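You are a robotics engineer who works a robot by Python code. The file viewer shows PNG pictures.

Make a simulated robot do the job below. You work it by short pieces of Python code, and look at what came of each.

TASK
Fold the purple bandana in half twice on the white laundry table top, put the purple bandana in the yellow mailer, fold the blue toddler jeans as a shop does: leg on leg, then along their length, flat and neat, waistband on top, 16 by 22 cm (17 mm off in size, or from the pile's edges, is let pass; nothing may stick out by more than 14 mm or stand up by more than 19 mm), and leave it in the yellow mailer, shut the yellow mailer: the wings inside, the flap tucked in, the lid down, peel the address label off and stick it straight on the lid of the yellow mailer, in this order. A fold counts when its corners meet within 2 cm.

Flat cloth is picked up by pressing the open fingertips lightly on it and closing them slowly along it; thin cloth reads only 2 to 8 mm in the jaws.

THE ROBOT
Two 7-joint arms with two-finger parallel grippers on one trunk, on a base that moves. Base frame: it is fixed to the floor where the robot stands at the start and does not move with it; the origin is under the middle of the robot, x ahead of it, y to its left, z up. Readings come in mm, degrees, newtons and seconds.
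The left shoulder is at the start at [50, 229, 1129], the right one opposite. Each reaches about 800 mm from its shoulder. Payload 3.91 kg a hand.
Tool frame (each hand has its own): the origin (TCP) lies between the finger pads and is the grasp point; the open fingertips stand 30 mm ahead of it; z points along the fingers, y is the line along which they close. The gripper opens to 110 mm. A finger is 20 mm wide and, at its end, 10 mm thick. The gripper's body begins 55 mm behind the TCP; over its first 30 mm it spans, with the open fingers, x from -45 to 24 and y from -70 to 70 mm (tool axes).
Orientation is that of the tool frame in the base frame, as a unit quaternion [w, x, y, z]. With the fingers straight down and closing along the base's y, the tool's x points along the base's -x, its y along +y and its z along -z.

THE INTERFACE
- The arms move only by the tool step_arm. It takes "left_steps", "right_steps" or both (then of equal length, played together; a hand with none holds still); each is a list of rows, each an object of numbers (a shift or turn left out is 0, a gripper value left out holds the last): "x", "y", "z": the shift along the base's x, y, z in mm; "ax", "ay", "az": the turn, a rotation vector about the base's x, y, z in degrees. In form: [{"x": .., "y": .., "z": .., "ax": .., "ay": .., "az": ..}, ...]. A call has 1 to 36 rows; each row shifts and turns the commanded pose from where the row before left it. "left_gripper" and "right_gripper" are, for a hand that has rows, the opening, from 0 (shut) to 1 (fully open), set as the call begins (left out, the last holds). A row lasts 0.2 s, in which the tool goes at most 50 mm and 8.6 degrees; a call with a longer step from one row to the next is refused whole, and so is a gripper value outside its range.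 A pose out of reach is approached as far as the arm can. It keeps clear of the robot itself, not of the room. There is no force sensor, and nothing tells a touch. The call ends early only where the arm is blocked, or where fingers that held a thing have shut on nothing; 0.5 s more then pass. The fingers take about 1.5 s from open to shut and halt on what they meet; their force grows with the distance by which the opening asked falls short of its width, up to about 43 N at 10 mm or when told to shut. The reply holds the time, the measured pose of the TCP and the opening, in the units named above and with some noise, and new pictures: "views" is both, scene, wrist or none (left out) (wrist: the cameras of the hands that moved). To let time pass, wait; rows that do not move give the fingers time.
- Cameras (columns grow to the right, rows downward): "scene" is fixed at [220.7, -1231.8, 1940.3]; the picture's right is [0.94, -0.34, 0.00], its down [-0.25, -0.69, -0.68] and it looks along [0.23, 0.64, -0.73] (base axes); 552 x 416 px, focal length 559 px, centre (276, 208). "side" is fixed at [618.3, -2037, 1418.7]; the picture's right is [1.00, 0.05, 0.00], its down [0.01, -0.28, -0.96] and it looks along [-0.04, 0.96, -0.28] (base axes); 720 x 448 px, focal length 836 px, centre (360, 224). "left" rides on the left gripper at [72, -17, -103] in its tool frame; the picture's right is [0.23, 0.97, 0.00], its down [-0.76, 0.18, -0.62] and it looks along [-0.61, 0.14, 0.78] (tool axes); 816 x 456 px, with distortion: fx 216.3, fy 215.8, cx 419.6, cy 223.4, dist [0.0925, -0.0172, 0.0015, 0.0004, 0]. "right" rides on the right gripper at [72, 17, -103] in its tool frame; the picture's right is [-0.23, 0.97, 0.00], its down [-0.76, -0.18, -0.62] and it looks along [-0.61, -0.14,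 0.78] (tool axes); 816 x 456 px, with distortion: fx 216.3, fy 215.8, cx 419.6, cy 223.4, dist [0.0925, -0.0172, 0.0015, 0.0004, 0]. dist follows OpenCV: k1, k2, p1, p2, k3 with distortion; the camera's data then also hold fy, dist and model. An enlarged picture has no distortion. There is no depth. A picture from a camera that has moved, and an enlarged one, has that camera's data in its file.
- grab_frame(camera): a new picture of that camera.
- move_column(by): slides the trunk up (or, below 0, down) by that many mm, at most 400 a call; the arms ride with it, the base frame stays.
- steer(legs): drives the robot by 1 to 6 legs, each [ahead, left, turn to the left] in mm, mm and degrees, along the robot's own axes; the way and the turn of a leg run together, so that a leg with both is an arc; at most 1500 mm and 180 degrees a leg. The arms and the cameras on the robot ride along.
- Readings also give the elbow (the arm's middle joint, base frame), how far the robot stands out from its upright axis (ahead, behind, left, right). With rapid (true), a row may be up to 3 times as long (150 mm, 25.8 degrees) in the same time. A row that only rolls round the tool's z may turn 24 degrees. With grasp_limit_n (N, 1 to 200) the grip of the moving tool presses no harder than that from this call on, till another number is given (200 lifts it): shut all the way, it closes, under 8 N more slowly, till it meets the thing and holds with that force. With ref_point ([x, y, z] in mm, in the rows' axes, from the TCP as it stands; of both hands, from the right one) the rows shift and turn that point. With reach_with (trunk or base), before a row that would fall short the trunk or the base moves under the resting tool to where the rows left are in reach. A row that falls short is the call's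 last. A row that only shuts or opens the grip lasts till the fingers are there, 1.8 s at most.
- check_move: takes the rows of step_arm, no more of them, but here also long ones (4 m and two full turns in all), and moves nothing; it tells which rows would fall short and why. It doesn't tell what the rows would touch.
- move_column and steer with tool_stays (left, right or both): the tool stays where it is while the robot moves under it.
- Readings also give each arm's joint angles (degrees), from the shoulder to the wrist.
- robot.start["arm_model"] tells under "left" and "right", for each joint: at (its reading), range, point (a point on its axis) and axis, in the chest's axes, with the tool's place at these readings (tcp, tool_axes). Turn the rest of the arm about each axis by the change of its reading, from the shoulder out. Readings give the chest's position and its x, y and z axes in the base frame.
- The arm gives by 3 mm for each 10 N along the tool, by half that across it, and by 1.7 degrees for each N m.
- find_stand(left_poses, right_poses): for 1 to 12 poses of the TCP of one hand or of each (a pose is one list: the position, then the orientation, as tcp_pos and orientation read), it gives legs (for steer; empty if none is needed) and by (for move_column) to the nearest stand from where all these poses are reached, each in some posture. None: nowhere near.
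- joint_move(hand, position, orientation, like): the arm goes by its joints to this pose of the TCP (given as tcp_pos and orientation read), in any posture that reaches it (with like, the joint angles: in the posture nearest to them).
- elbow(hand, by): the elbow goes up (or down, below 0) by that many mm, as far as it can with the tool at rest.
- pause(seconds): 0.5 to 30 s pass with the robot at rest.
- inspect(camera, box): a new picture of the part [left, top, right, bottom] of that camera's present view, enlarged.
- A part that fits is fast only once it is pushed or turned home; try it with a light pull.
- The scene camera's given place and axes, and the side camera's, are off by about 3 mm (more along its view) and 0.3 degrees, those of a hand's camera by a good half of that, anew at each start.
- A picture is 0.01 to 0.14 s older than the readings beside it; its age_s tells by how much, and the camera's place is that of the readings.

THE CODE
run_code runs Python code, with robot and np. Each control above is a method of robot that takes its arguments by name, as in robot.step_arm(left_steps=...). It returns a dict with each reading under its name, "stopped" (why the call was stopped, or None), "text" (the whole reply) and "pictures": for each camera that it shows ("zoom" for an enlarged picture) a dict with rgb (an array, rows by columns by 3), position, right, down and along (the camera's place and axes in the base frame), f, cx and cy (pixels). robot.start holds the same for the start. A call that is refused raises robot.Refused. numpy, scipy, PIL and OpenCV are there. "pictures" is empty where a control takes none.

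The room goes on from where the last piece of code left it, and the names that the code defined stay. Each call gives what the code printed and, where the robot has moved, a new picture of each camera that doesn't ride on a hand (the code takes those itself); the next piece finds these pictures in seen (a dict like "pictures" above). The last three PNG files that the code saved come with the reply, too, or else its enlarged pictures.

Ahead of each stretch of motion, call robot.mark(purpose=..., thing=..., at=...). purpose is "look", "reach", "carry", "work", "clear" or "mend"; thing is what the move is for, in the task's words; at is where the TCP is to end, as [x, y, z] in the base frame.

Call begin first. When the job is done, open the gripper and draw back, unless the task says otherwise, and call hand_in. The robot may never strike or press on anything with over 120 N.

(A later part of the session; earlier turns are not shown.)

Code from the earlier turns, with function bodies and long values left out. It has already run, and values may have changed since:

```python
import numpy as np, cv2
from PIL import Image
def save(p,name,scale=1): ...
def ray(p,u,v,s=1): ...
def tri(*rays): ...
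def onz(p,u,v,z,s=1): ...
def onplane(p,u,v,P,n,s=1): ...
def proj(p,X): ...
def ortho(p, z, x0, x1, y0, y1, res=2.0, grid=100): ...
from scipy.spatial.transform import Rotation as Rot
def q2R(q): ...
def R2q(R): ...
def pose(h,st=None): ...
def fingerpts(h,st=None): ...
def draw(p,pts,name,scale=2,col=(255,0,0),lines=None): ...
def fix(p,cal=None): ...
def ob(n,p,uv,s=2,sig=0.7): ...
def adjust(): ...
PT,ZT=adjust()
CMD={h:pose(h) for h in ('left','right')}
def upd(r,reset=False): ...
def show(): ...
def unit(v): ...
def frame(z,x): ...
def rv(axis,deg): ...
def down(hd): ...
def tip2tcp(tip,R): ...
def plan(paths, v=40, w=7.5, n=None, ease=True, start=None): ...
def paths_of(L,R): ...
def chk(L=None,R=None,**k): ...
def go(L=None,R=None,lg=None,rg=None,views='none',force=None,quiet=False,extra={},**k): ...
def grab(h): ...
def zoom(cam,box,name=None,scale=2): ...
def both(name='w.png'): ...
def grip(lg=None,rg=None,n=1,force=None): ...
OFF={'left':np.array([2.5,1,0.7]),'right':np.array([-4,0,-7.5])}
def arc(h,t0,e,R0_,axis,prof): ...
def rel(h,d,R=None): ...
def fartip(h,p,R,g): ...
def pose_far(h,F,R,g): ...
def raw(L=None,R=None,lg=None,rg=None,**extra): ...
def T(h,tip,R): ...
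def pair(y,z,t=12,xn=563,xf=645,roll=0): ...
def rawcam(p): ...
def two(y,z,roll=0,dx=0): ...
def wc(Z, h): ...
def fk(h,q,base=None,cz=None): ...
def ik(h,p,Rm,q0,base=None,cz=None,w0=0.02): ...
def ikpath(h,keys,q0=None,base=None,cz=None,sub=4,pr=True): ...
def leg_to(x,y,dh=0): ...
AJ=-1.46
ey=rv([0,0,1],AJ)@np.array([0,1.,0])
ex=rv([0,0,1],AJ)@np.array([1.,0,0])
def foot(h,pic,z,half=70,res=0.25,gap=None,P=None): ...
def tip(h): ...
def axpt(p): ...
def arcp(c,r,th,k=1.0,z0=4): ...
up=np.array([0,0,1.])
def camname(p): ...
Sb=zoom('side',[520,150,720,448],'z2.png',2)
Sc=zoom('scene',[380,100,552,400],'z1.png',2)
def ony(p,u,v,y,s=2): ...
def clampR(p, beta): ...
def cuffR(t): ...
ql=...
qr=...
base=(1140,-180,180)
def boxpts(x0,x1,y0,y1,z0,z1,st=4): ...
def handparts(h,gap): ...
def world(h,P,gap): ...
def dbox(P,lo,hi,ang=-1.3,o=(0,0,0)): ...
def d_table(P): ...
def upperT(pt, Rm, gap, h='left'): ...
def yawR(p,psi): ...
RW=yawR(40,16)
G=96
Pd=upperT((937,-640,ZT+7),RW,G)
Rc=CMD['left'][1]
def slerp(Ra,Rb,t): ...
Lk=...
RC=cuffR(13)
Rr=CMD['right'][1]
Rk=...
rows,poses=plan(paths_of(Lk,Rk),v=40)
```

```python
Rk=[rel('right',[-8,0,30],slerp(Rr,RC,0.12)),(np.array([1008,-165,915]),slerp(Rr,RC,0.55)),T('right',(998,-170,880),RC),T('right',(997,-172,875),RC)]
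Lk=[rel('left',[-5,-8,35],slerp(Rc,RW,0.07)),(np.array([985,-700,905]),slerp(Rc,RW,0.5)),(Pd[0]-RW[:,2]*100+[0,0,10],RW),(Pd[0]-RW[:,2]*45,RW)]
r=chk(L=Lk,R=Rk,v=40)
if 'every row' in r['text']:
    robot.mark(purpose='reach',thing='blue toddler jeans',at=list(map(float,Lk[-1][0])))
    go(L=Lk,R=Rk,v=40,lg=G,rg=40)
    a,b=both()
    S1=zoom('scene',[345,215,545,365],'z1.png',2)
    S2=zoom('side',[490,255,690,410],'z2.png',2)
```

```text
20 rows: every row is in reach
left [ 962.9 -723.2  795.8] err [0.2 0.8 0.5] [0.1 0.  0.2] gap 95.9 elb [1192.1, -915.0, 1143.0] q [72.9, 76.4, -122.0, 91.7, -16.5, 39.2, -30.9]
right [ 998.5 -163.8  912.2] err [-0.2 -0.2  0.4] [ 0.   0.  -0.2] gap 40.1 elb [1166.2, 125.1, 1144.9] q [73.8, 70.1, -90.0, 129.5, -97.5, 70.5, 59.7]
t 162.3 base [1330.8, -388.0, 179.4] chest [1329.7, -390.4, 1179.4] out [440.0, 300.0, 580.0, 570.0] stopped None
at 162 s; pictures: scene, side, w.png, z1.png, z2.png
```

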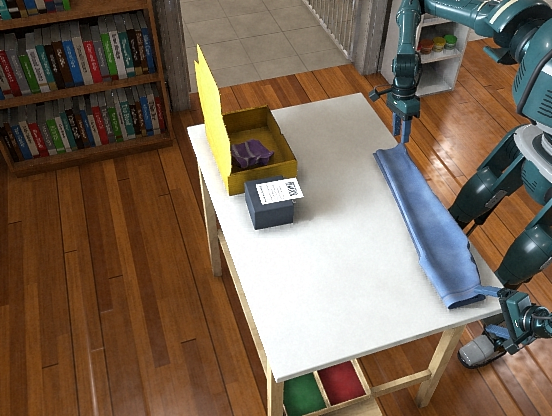

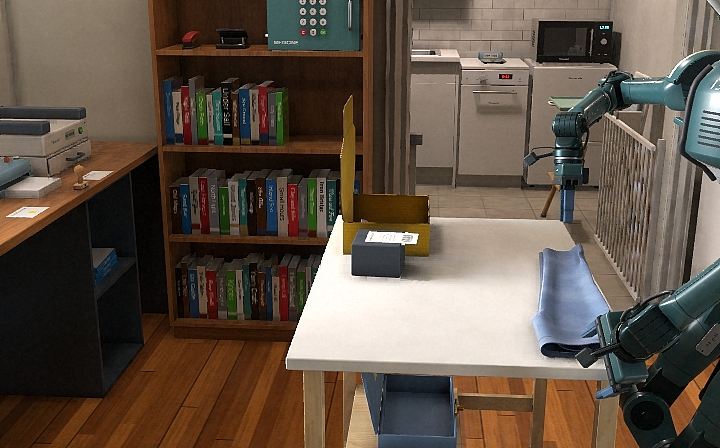

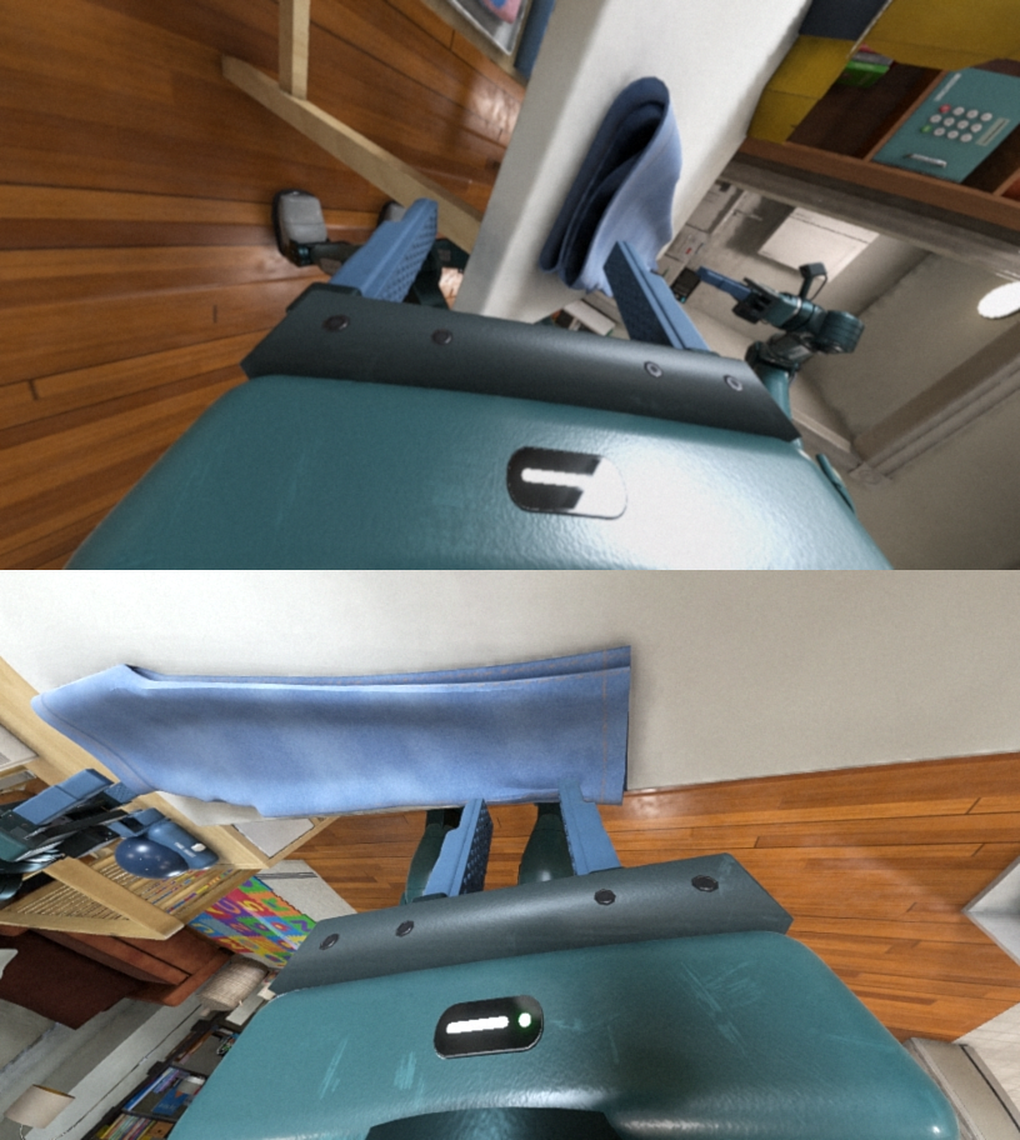

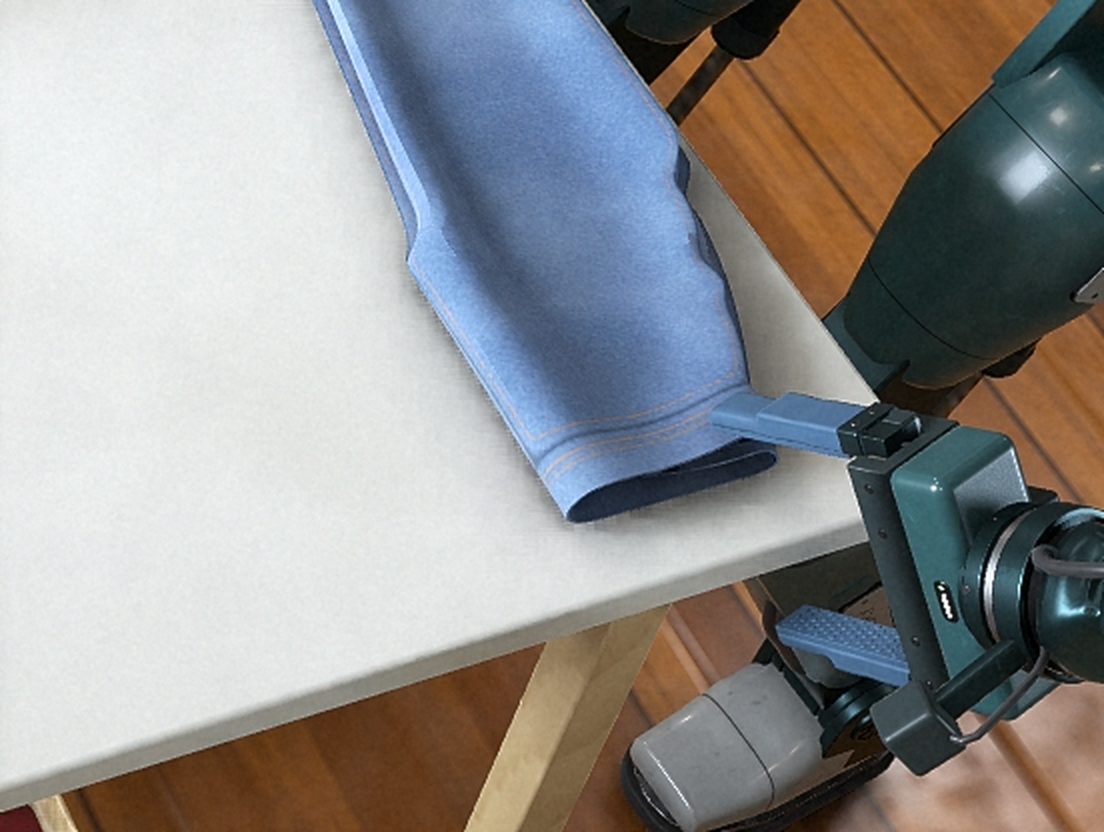

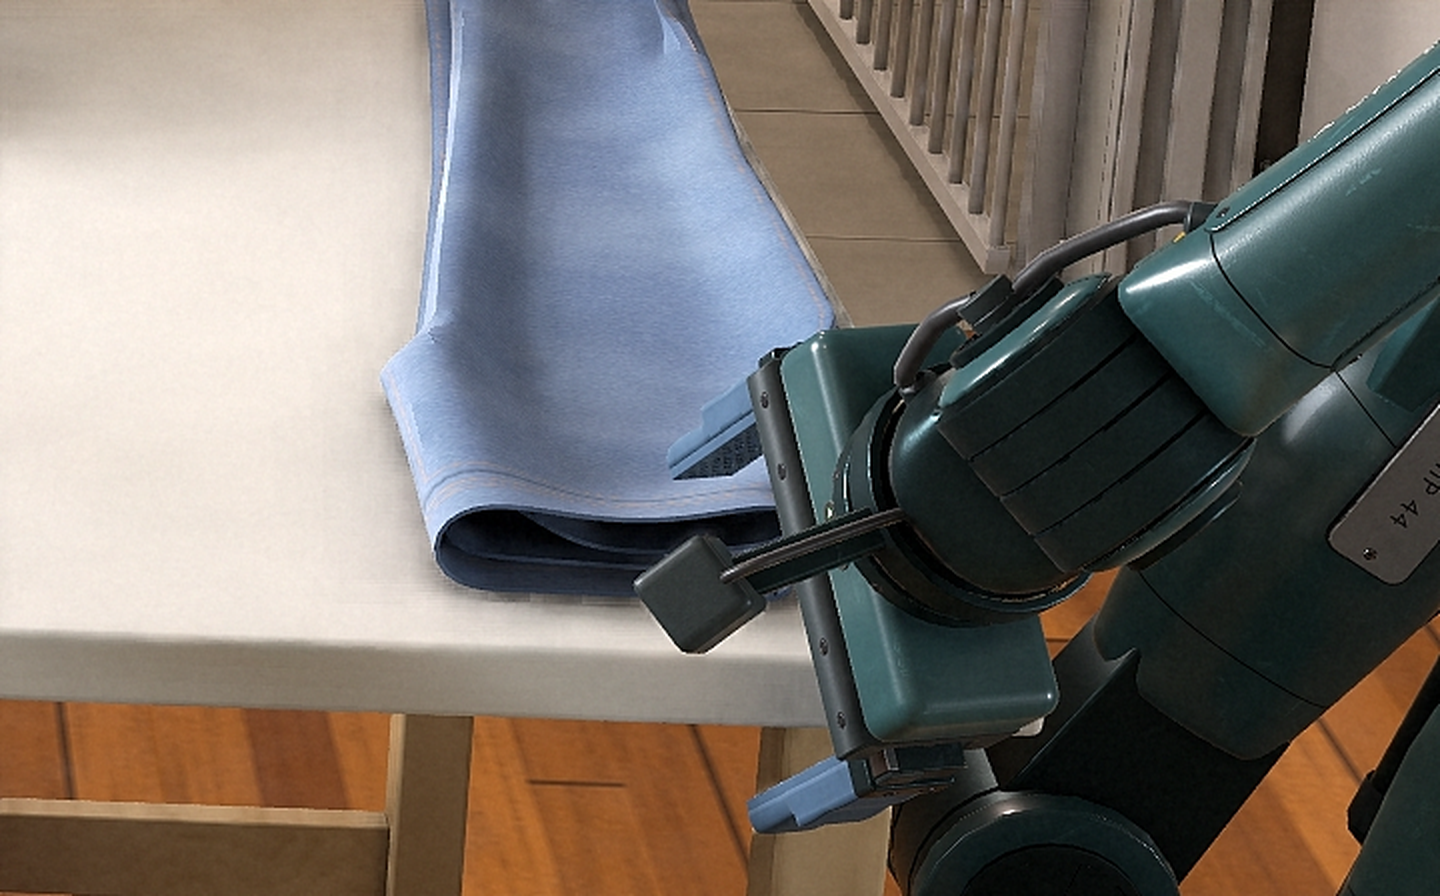

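```python
p,Rm=pose('left'); n=Rm[:,1]*np.sign(Rm[2,1])
print('model',(p+OFF['left']+30*Rm[:,2]+n*48+10*Rm[:,0]).round(1),'seen',tri(ray(S1,714,425,2),ray(S2,672,478,2)))
robot.mark(purpose='reach',thing='blue toddler jeans',at=list(map(float,Pd[0])))
go(L=[(Pd[0]-RW[:,2]*12+[0,2,2],RW),(Pd[0]+[0,0,-1],RW)],v=14)
a=zoom('left',[300,30,620,270],'z3.png',1.5)
S1=zoom('scene',[385,235,525,345],'z1.png',2)
S2=zoom('side',[510,285,650,390],'z2.png',2)
```

```text
model [ 936.1 -675.2  814.1] seen (array([ 937.8, -674.6,  814.6]), [1.0, 1.0])
left [ 953.9 -690.2  766.6] err [-0.1  0.4  1.2] [0.2 0.  0.2] gap 95.9 elb [1165.1, -903.0, 1123.2] q [67.0, 69.9, -119.5, 89.7, -11.9, 34.2, -34.4]
right [ 998.6 -163.7  912.4] err [-0.1 -0.1  0.6] [ 0.   0.2 -0.1] gap 40.1 elb [1166.2, 125.1, 1144.9] q [73.8, 70.2, -90.0, 129.5, -97.5, 70.5, 59.7]
t 163.8 base [1330.8, -388.0, 179.4] chest [1329.8, -390.4, 1179.5] out [450.0, 300.0, 580.0, 570.0] stopped None
at 164 s; pictures: scene, side, z3.png, z1.png, z2.png
```

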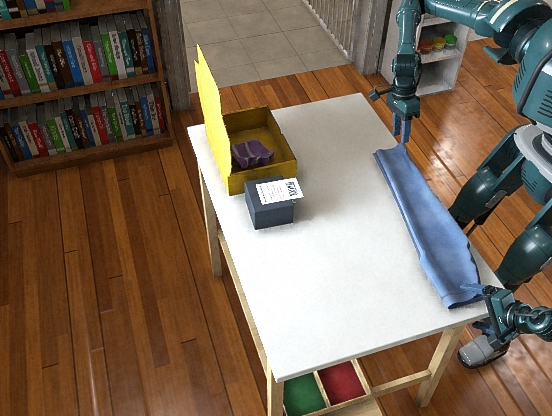

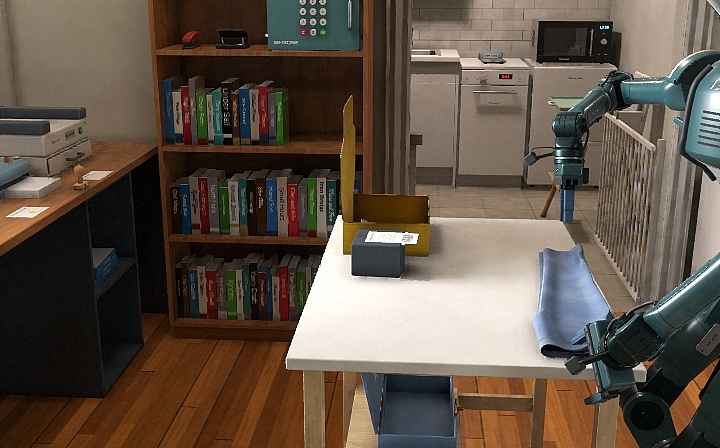

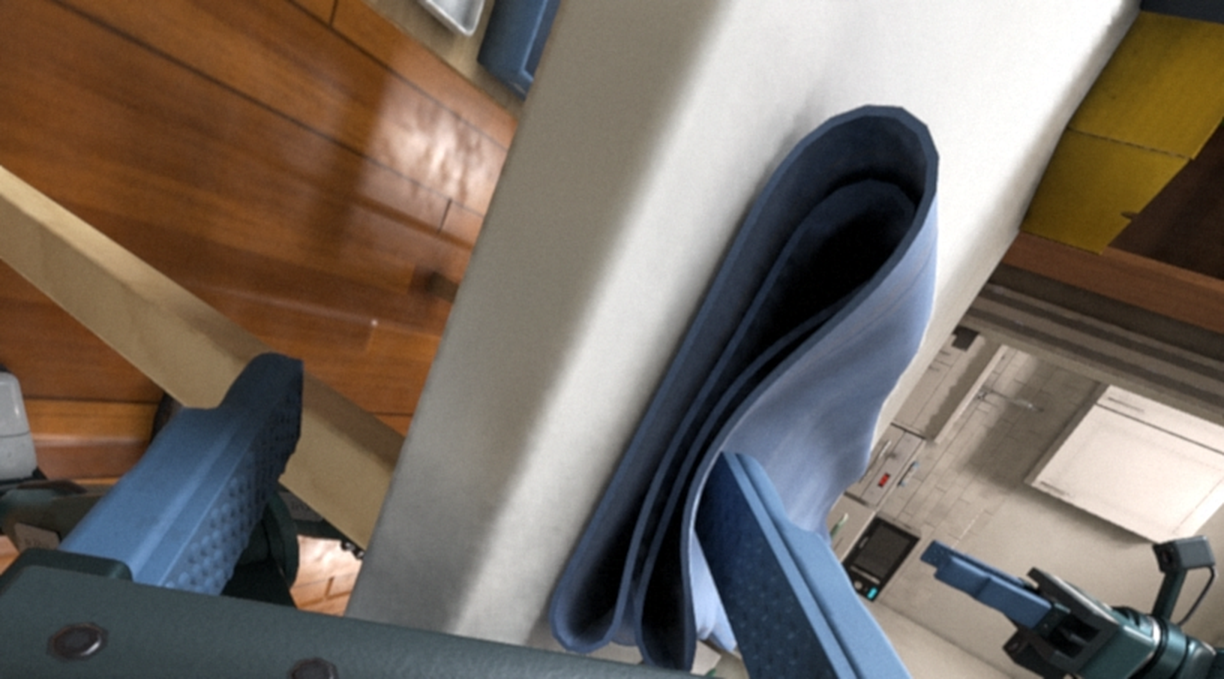

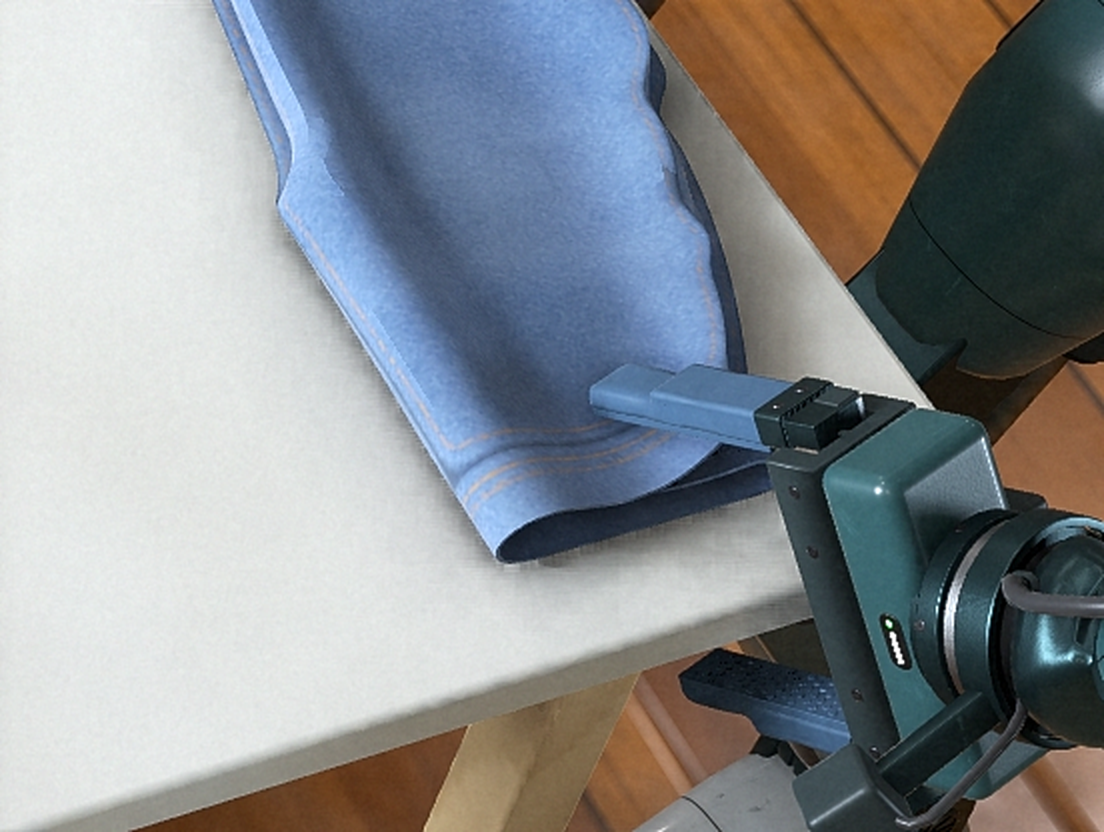

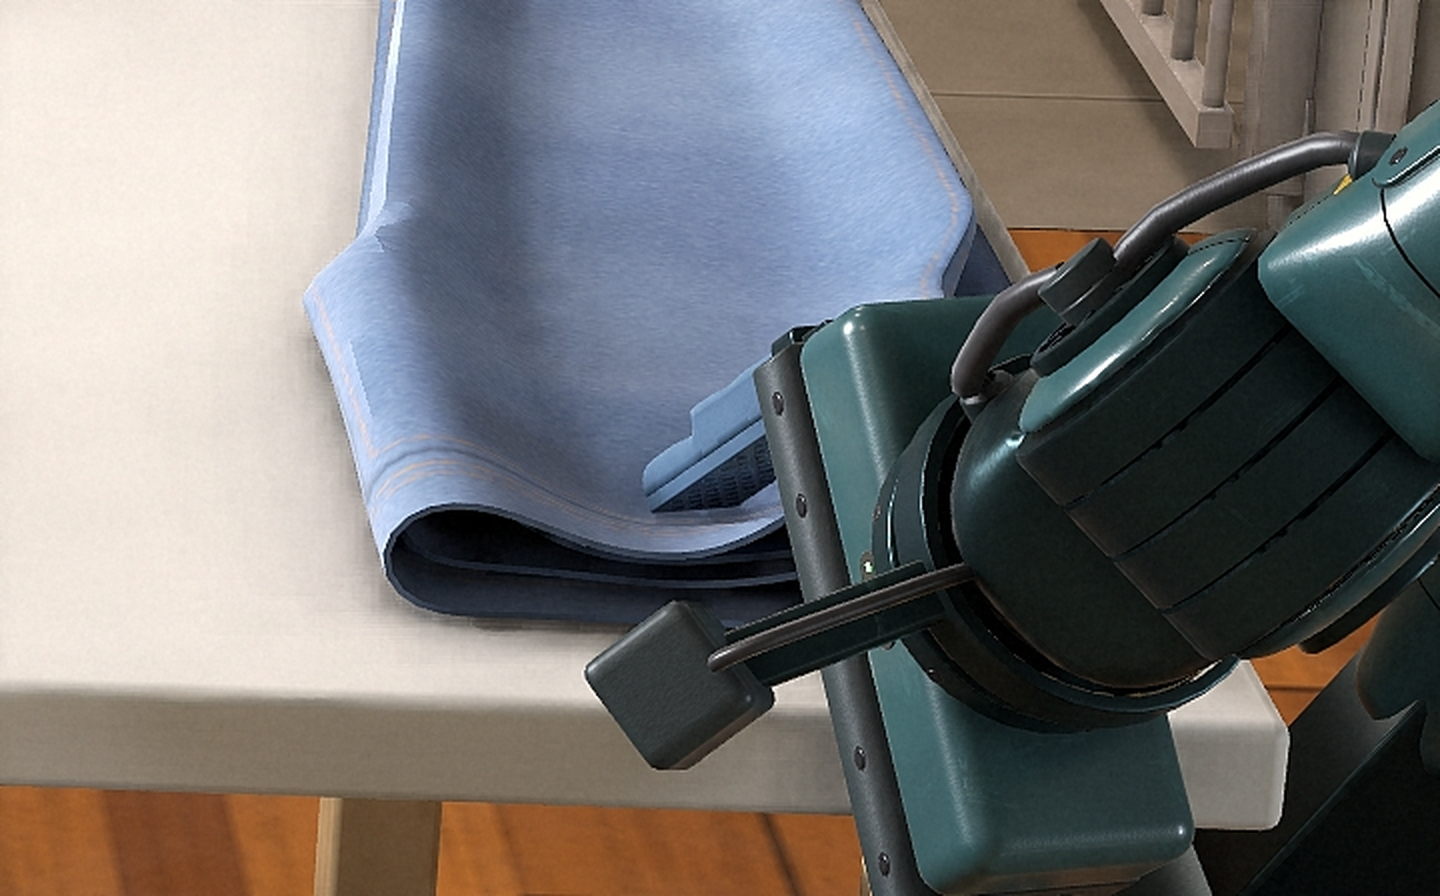

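```python
robot.mark(purpose='work',thing='blue toddler jeans',at=list(map(float,CMD['left'][0]-68*ey)))
r=raw(L=[rel('left',-c*ey+[0,0,-1.0]) for c in (1,7,16,25,30)])
a=zoom('left',[300,30,620,270],'z3.png',1.5)
S1=zoom('scene',[345,135,545,365],'z1.png',2)
```

```text
left [ 953.6 -719.7  765.4] err [0.3 0.9 1. ] [0.2 0.2 0.1] gap 96.2 elb [1168.1, -904.1, 1125.9] q [67.7, 70.6, -121.3, 85.0, -9.1, 39.4, -38.0]
right [ 998.5 -163.5  911.7] err [-0.2  0.1 -0.1] [ 0.   0.2 -0.1] gap 40.1 elb [1166.0, 125.0, 1146.0] q [73.6, 70.1, -90.1, 129.3, -97.8, 70.3, 59.7]
t 165.2 base [1330.8, -388.0, 179.4] chest [1330.0, -390.3, 1180.8] out [450.0, 300.0, 580.0, 570.0] stopped None
at 165 s; pictures: scene, side, z3.png, z1.png
```

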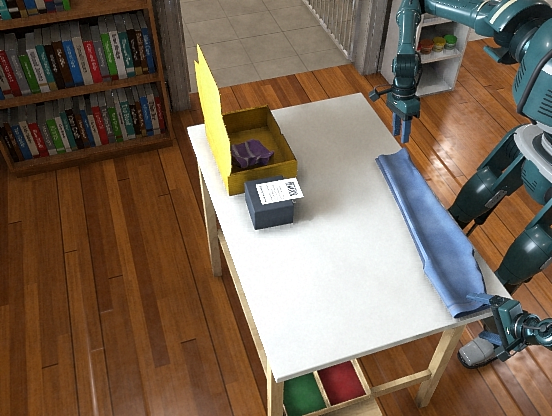

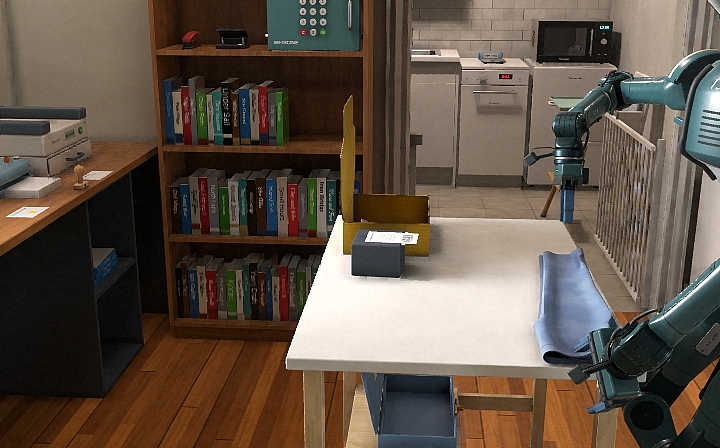

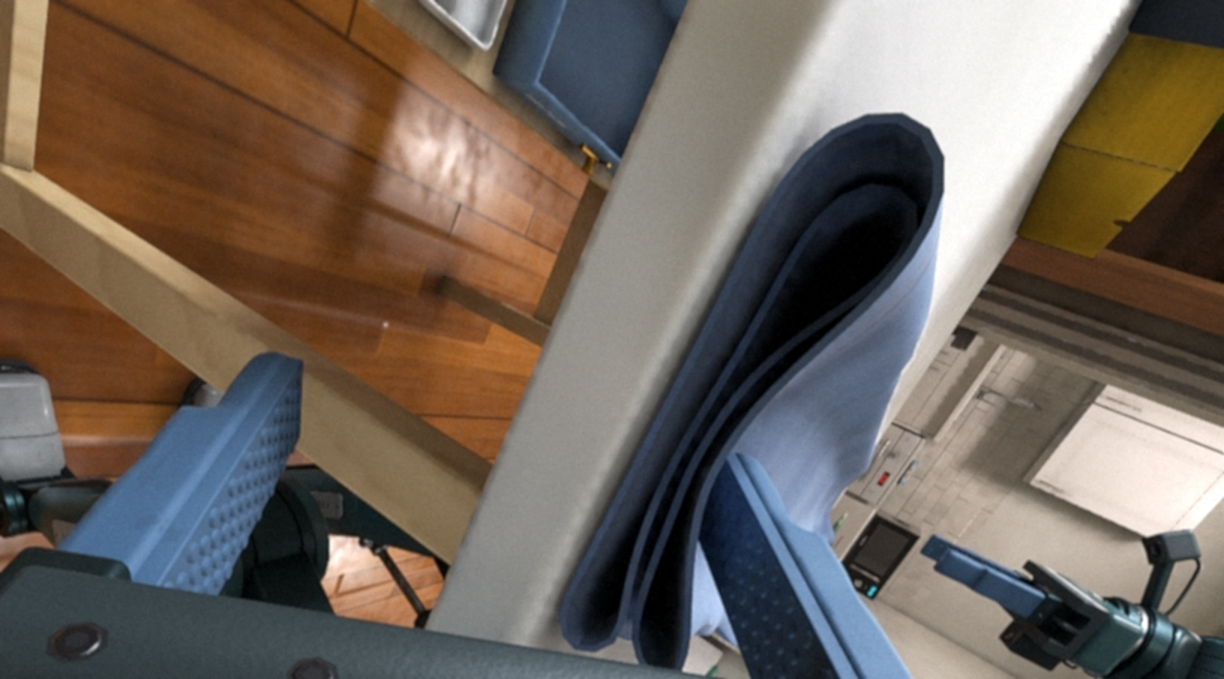

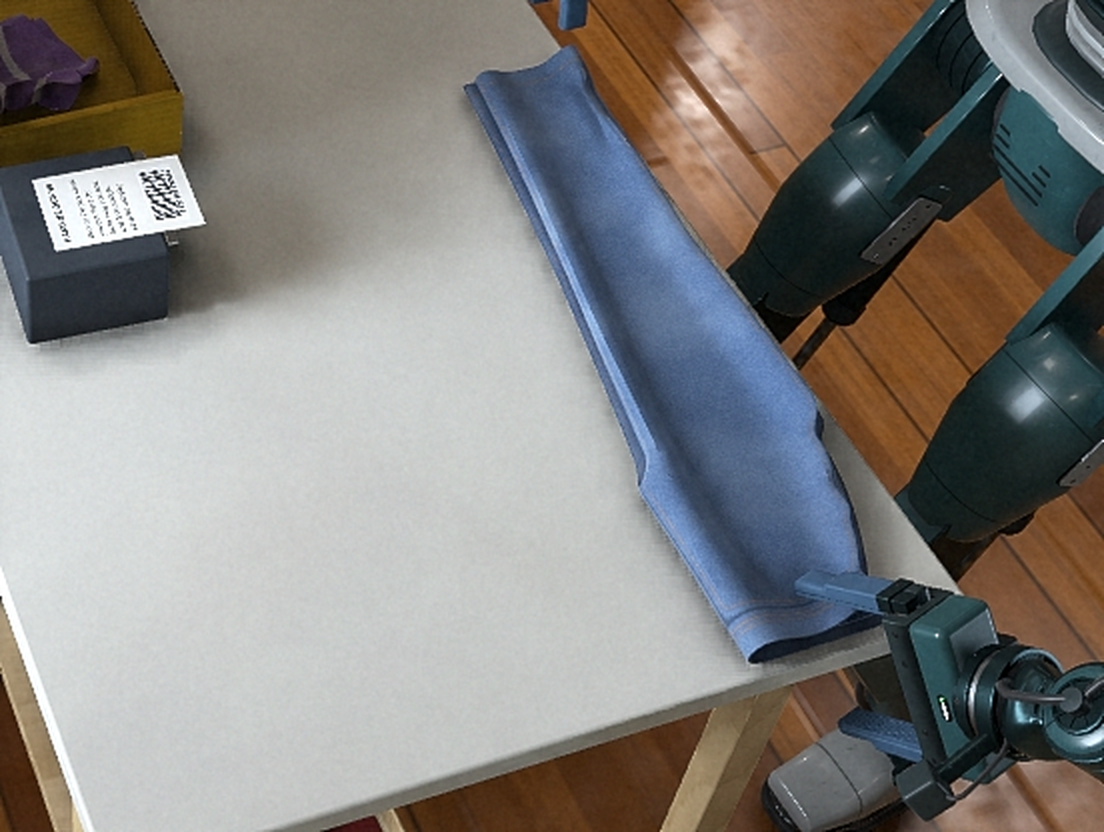

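```python
r=raw(L=[rel('left',-c*ey+[0,0,z]) for c,z in ((7,0),(18,0),(30,0),(38,0),(39,1),(40,8))])
a=zoom('left',[300,30,620,270],'z3.png',1.5)
S1=zoom('scene',[345,135,545,365],'z1.png',2)
S2=zoom('side',[510,295,650,400],'z2.png',2)
```

```text
left [ 952.5 -760.6  773. ] err [ 0.3 -0.   0.6] [-0.  -0.   0.2] gap 95.9 elb [1176.8, -908.9, 1130.1] q [67.8, 72.6, -120.3, 79.7, -10.3, 46.3, -38.1]
right [ 998.4 -163.6  911.8] err [-0.3 -0.  -0. ] [ 0.   0.1 -0. ] gap 40.1 elb [1166.0, 125.0, 1146.0] q [73.6, 70.1, -90.1, 129.4, -97.7, 70.3, 59.7]
t 166.8 base [1330.8, -388.0, 179.4] chest [1329.7, -390.6, 1180.7] out [450.0, 300.0, 580.0, 570.0] stopped None
at 167 s; pictures: scene, side, z3.png, z1.png, z2.png
```

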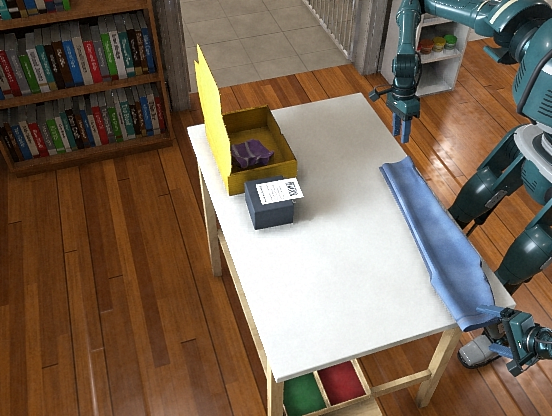

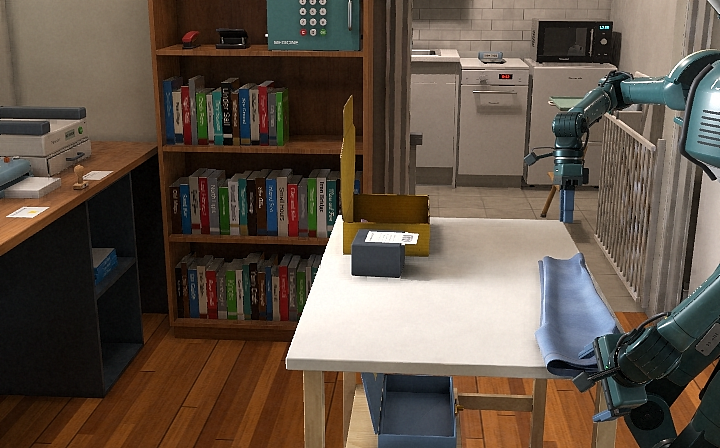

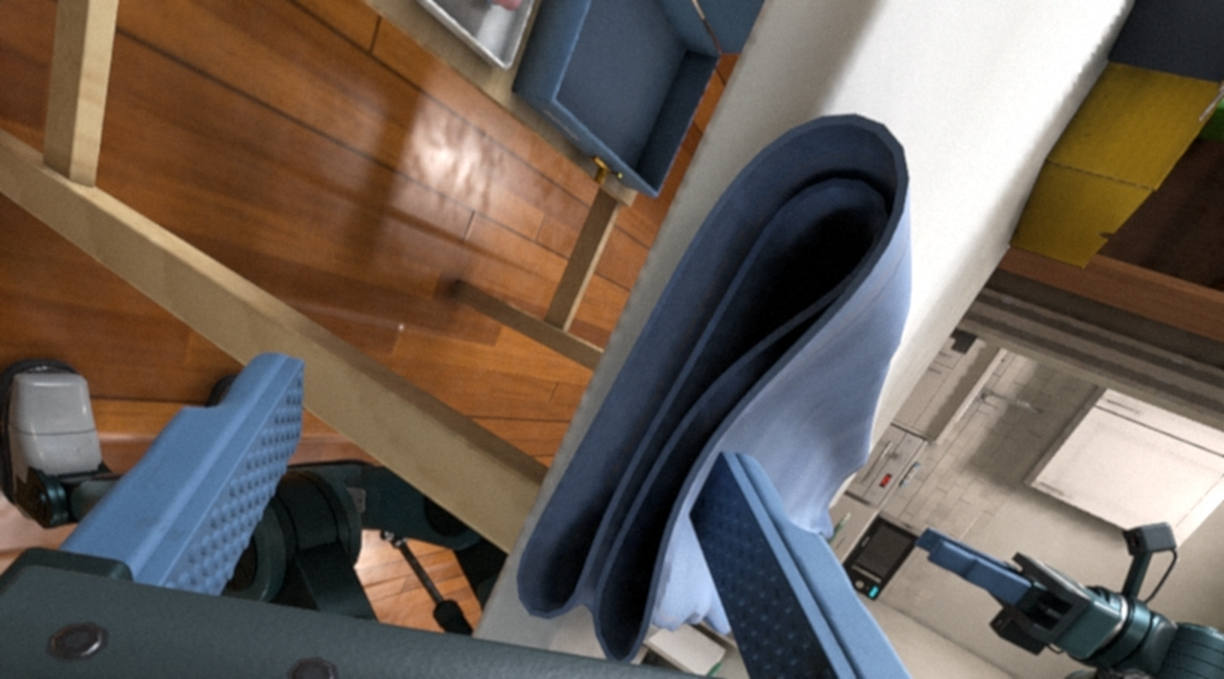

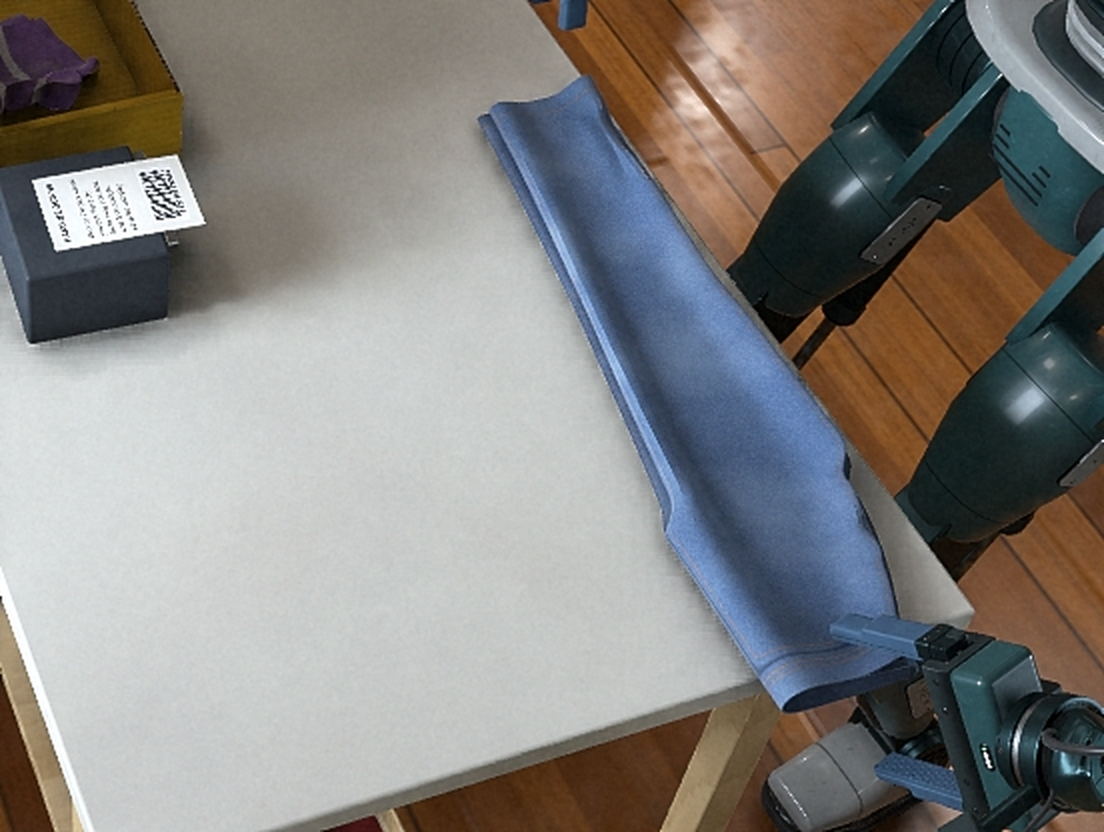

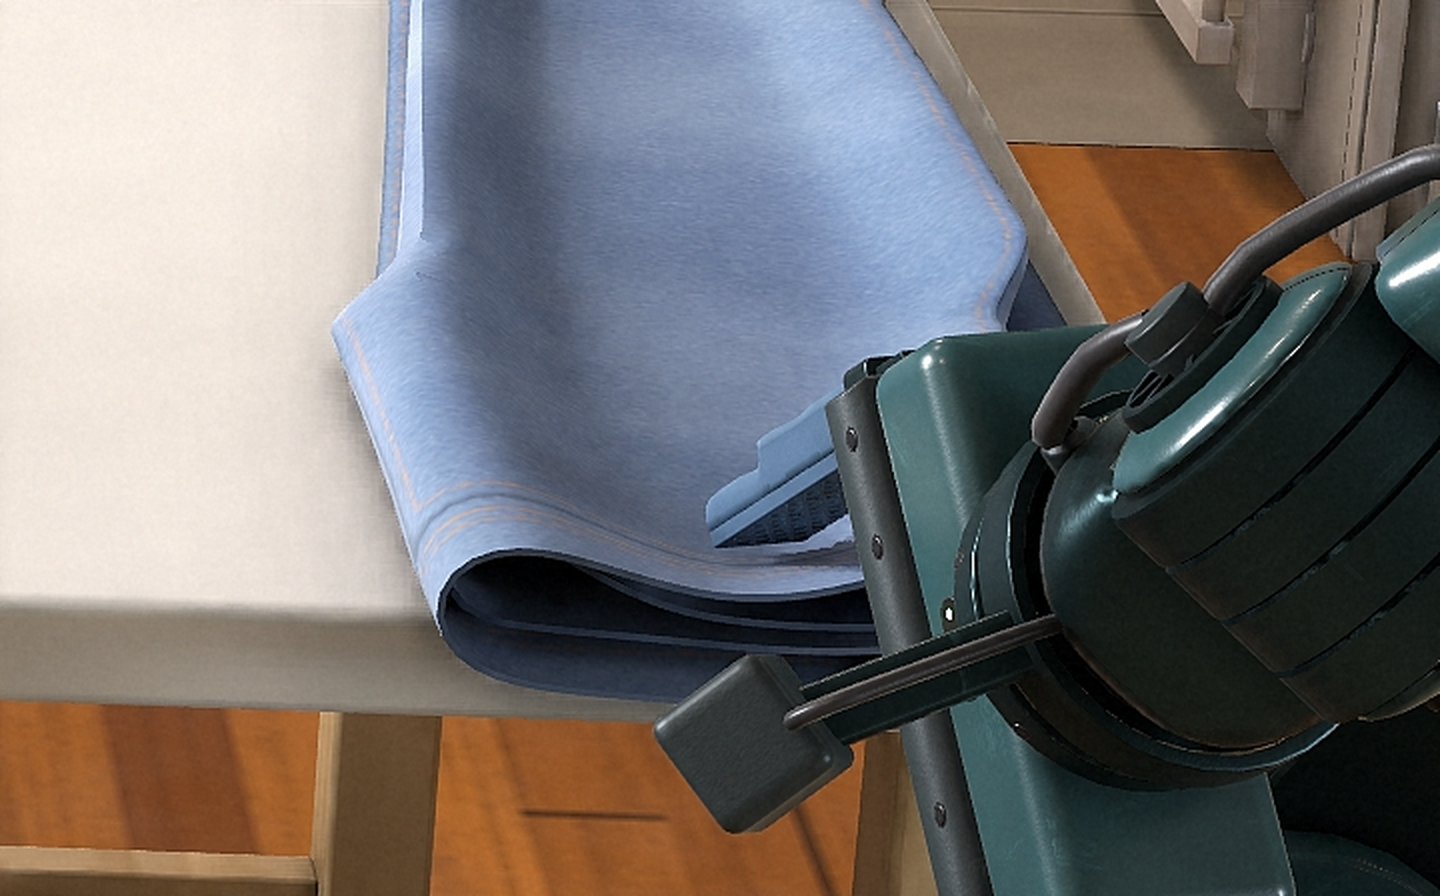

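```python
b=fix(grab('right'))
Image.fromarray(ortho(wc(b,'right'),ZT+7,900,1080,-330,-130,res=0.25,grid=20)).save('z1.png')
Image.fromarray(ortho(S1,ZT+10,830,1080,-790,-130,res=0.55,grid=50)).save('z2.png')
```

```text
at 167 s; pictures: z1.png, z2.png
```

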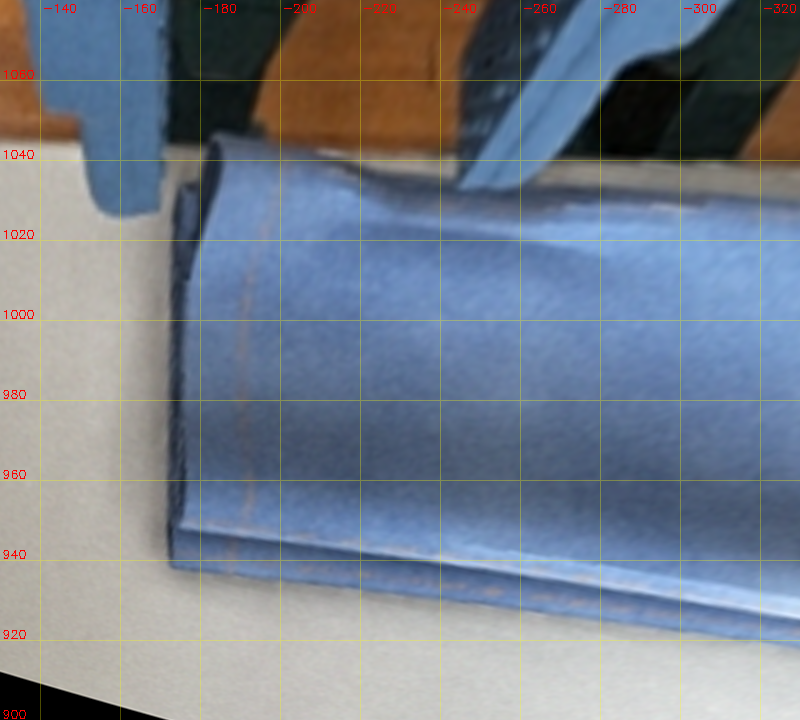

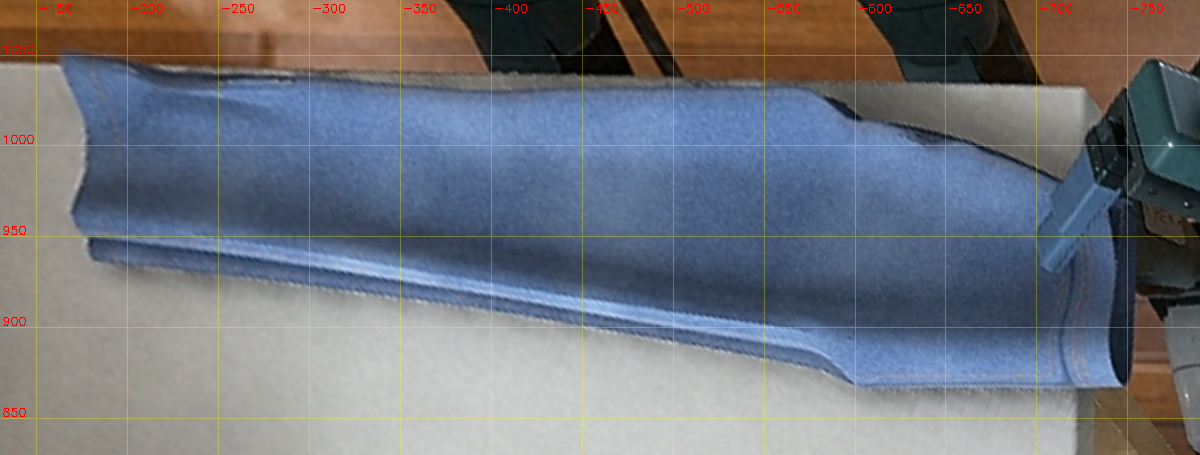

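```python
nW=RW[:,1]*np.sign(RW[2,1])
cs=[12,19.5,27,34,41,45,45]; ts=[0.1,0.3,0.52,0.72,0.88,0.97,1]
Pc=T('right',(988,-183.5,ZT+28),RC)
Lr=[rel('left',nW*c-RW[:,2]*4*min(1,(i+1)/3)) for i,c in enumerate(cs)]
Rr_=[(CMD['right'][0]+(Pc[0]-CMD['right'][0])*t,RC) for t in ts]
robot.mark(purpose='reach',thing='blue toddler jeans',at=list(map(float,Lr[-1][0])))
r=raw(L=Lr,R=Rr_,lg=0,rg=32)
a=zoom('left',[300,30,620,270],'z3.png',1.5)
b=fix(grab('right')); Image.fromarray(foot('right',b,ZT+4)).save('z2.png')
S1=zoom('scene',[345,135,545,365],'z1.png',2)
```

```text
left [ 945.9 -734.9  810. ] err [0.2 0.7 0.6] [ 0.1 -0.2  0.1] gap 6.5 elb [1189.1, -914.9, 1147.0] q [74.9, 76.1, -121.0, 88.9, -18.4, 43.0, -27.7]
right [ 989.3 -175.2  843.1] err [-0.4 -0.1  0.7] [ 0.1  0.1 -0. ] gap 32.3 elb [1144.8, 110.0, 1116.0] q [65.6, 63.9, -93.7, 122.2, -106.9, 63.2, 60.4]
t 168.6 base [1330.8, -388.0, 179.4] chest [1329.7, -390.6, 1180.7] out [450.0, 300.0, 580.0, 560.0] stopped None
at 169 s; pictures: scene, side, z3.png, z2.png, z1.png
```

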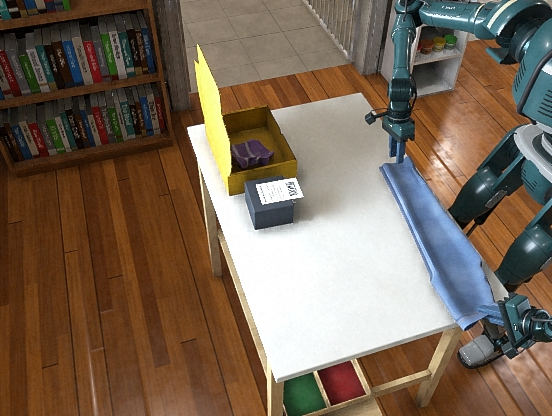

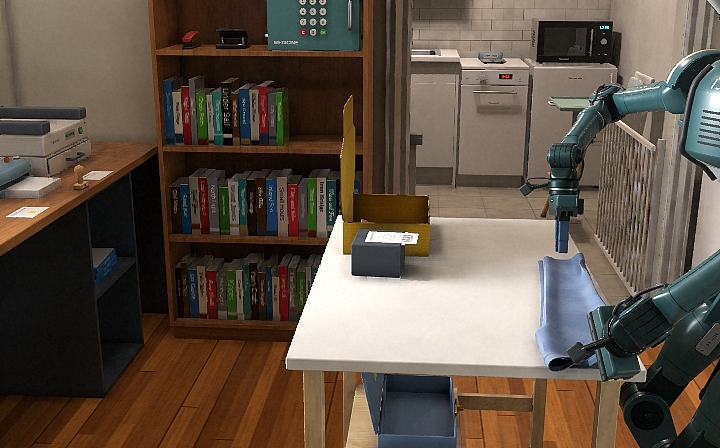

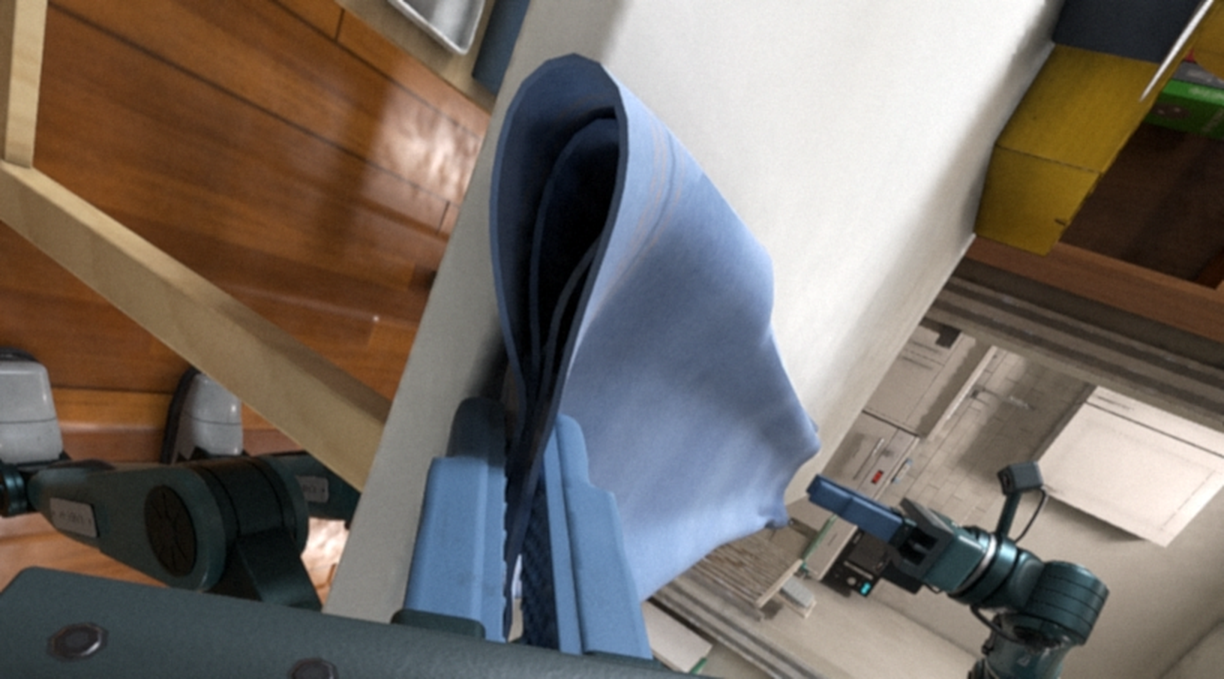

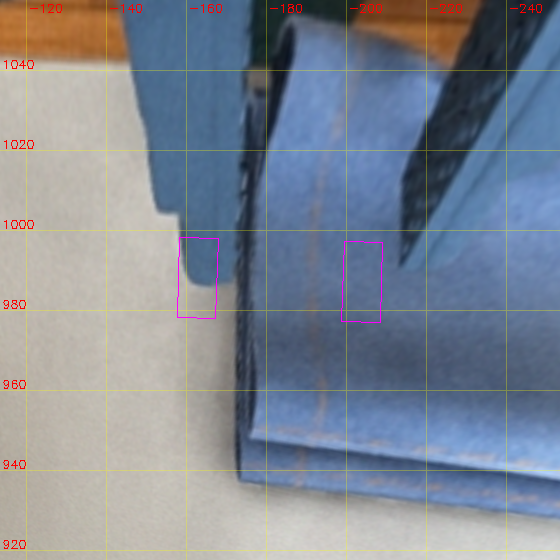

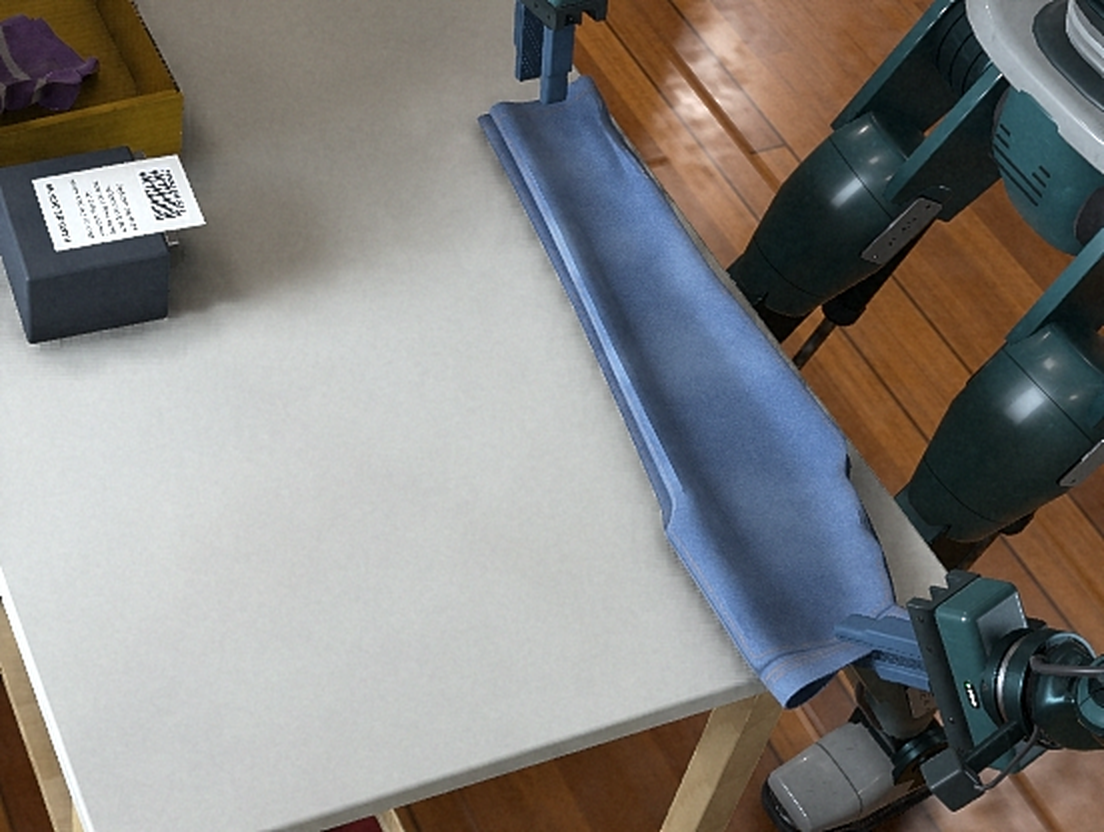

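```python
robot.mark(purpose='reach',thing='blue toddler jeans',at=list(map(float,CMD['right'][0]-25*up)))
go(R=[rel('right',[0,0,-25])],v=10)
b=zoom('right',[310,100,530,270],'z3.png',1.5)
```

```text
left [ 945.9 -735.1  810.3] err [0.2 0.5 0.9] [-0.   0.   0.1] gap 6.5 elb [1189.1, -914.9, 1147.0] q [75.1, 76.2, -121.0, 89.1, -18.7, 42.8, -27.5]
right [ 990.  -174.9  817.7] err [0.3 0.2 0.3] [ 0.3 -0.1 -0. ] gap 32.3 elb [1142.0, 105.9, 1105.0] q [62.7, 62.4, -94.9, 119.5, -109.6, 60.4, 60.1]
t 169.9 base [1330.8, -388.0, 179.4] chest [1329.7, -390.6, 1180.7] out [450.0, 300.0, 580.0, 560.0] stopped None
at 170 s; pictures: scene, side, z3.png
```

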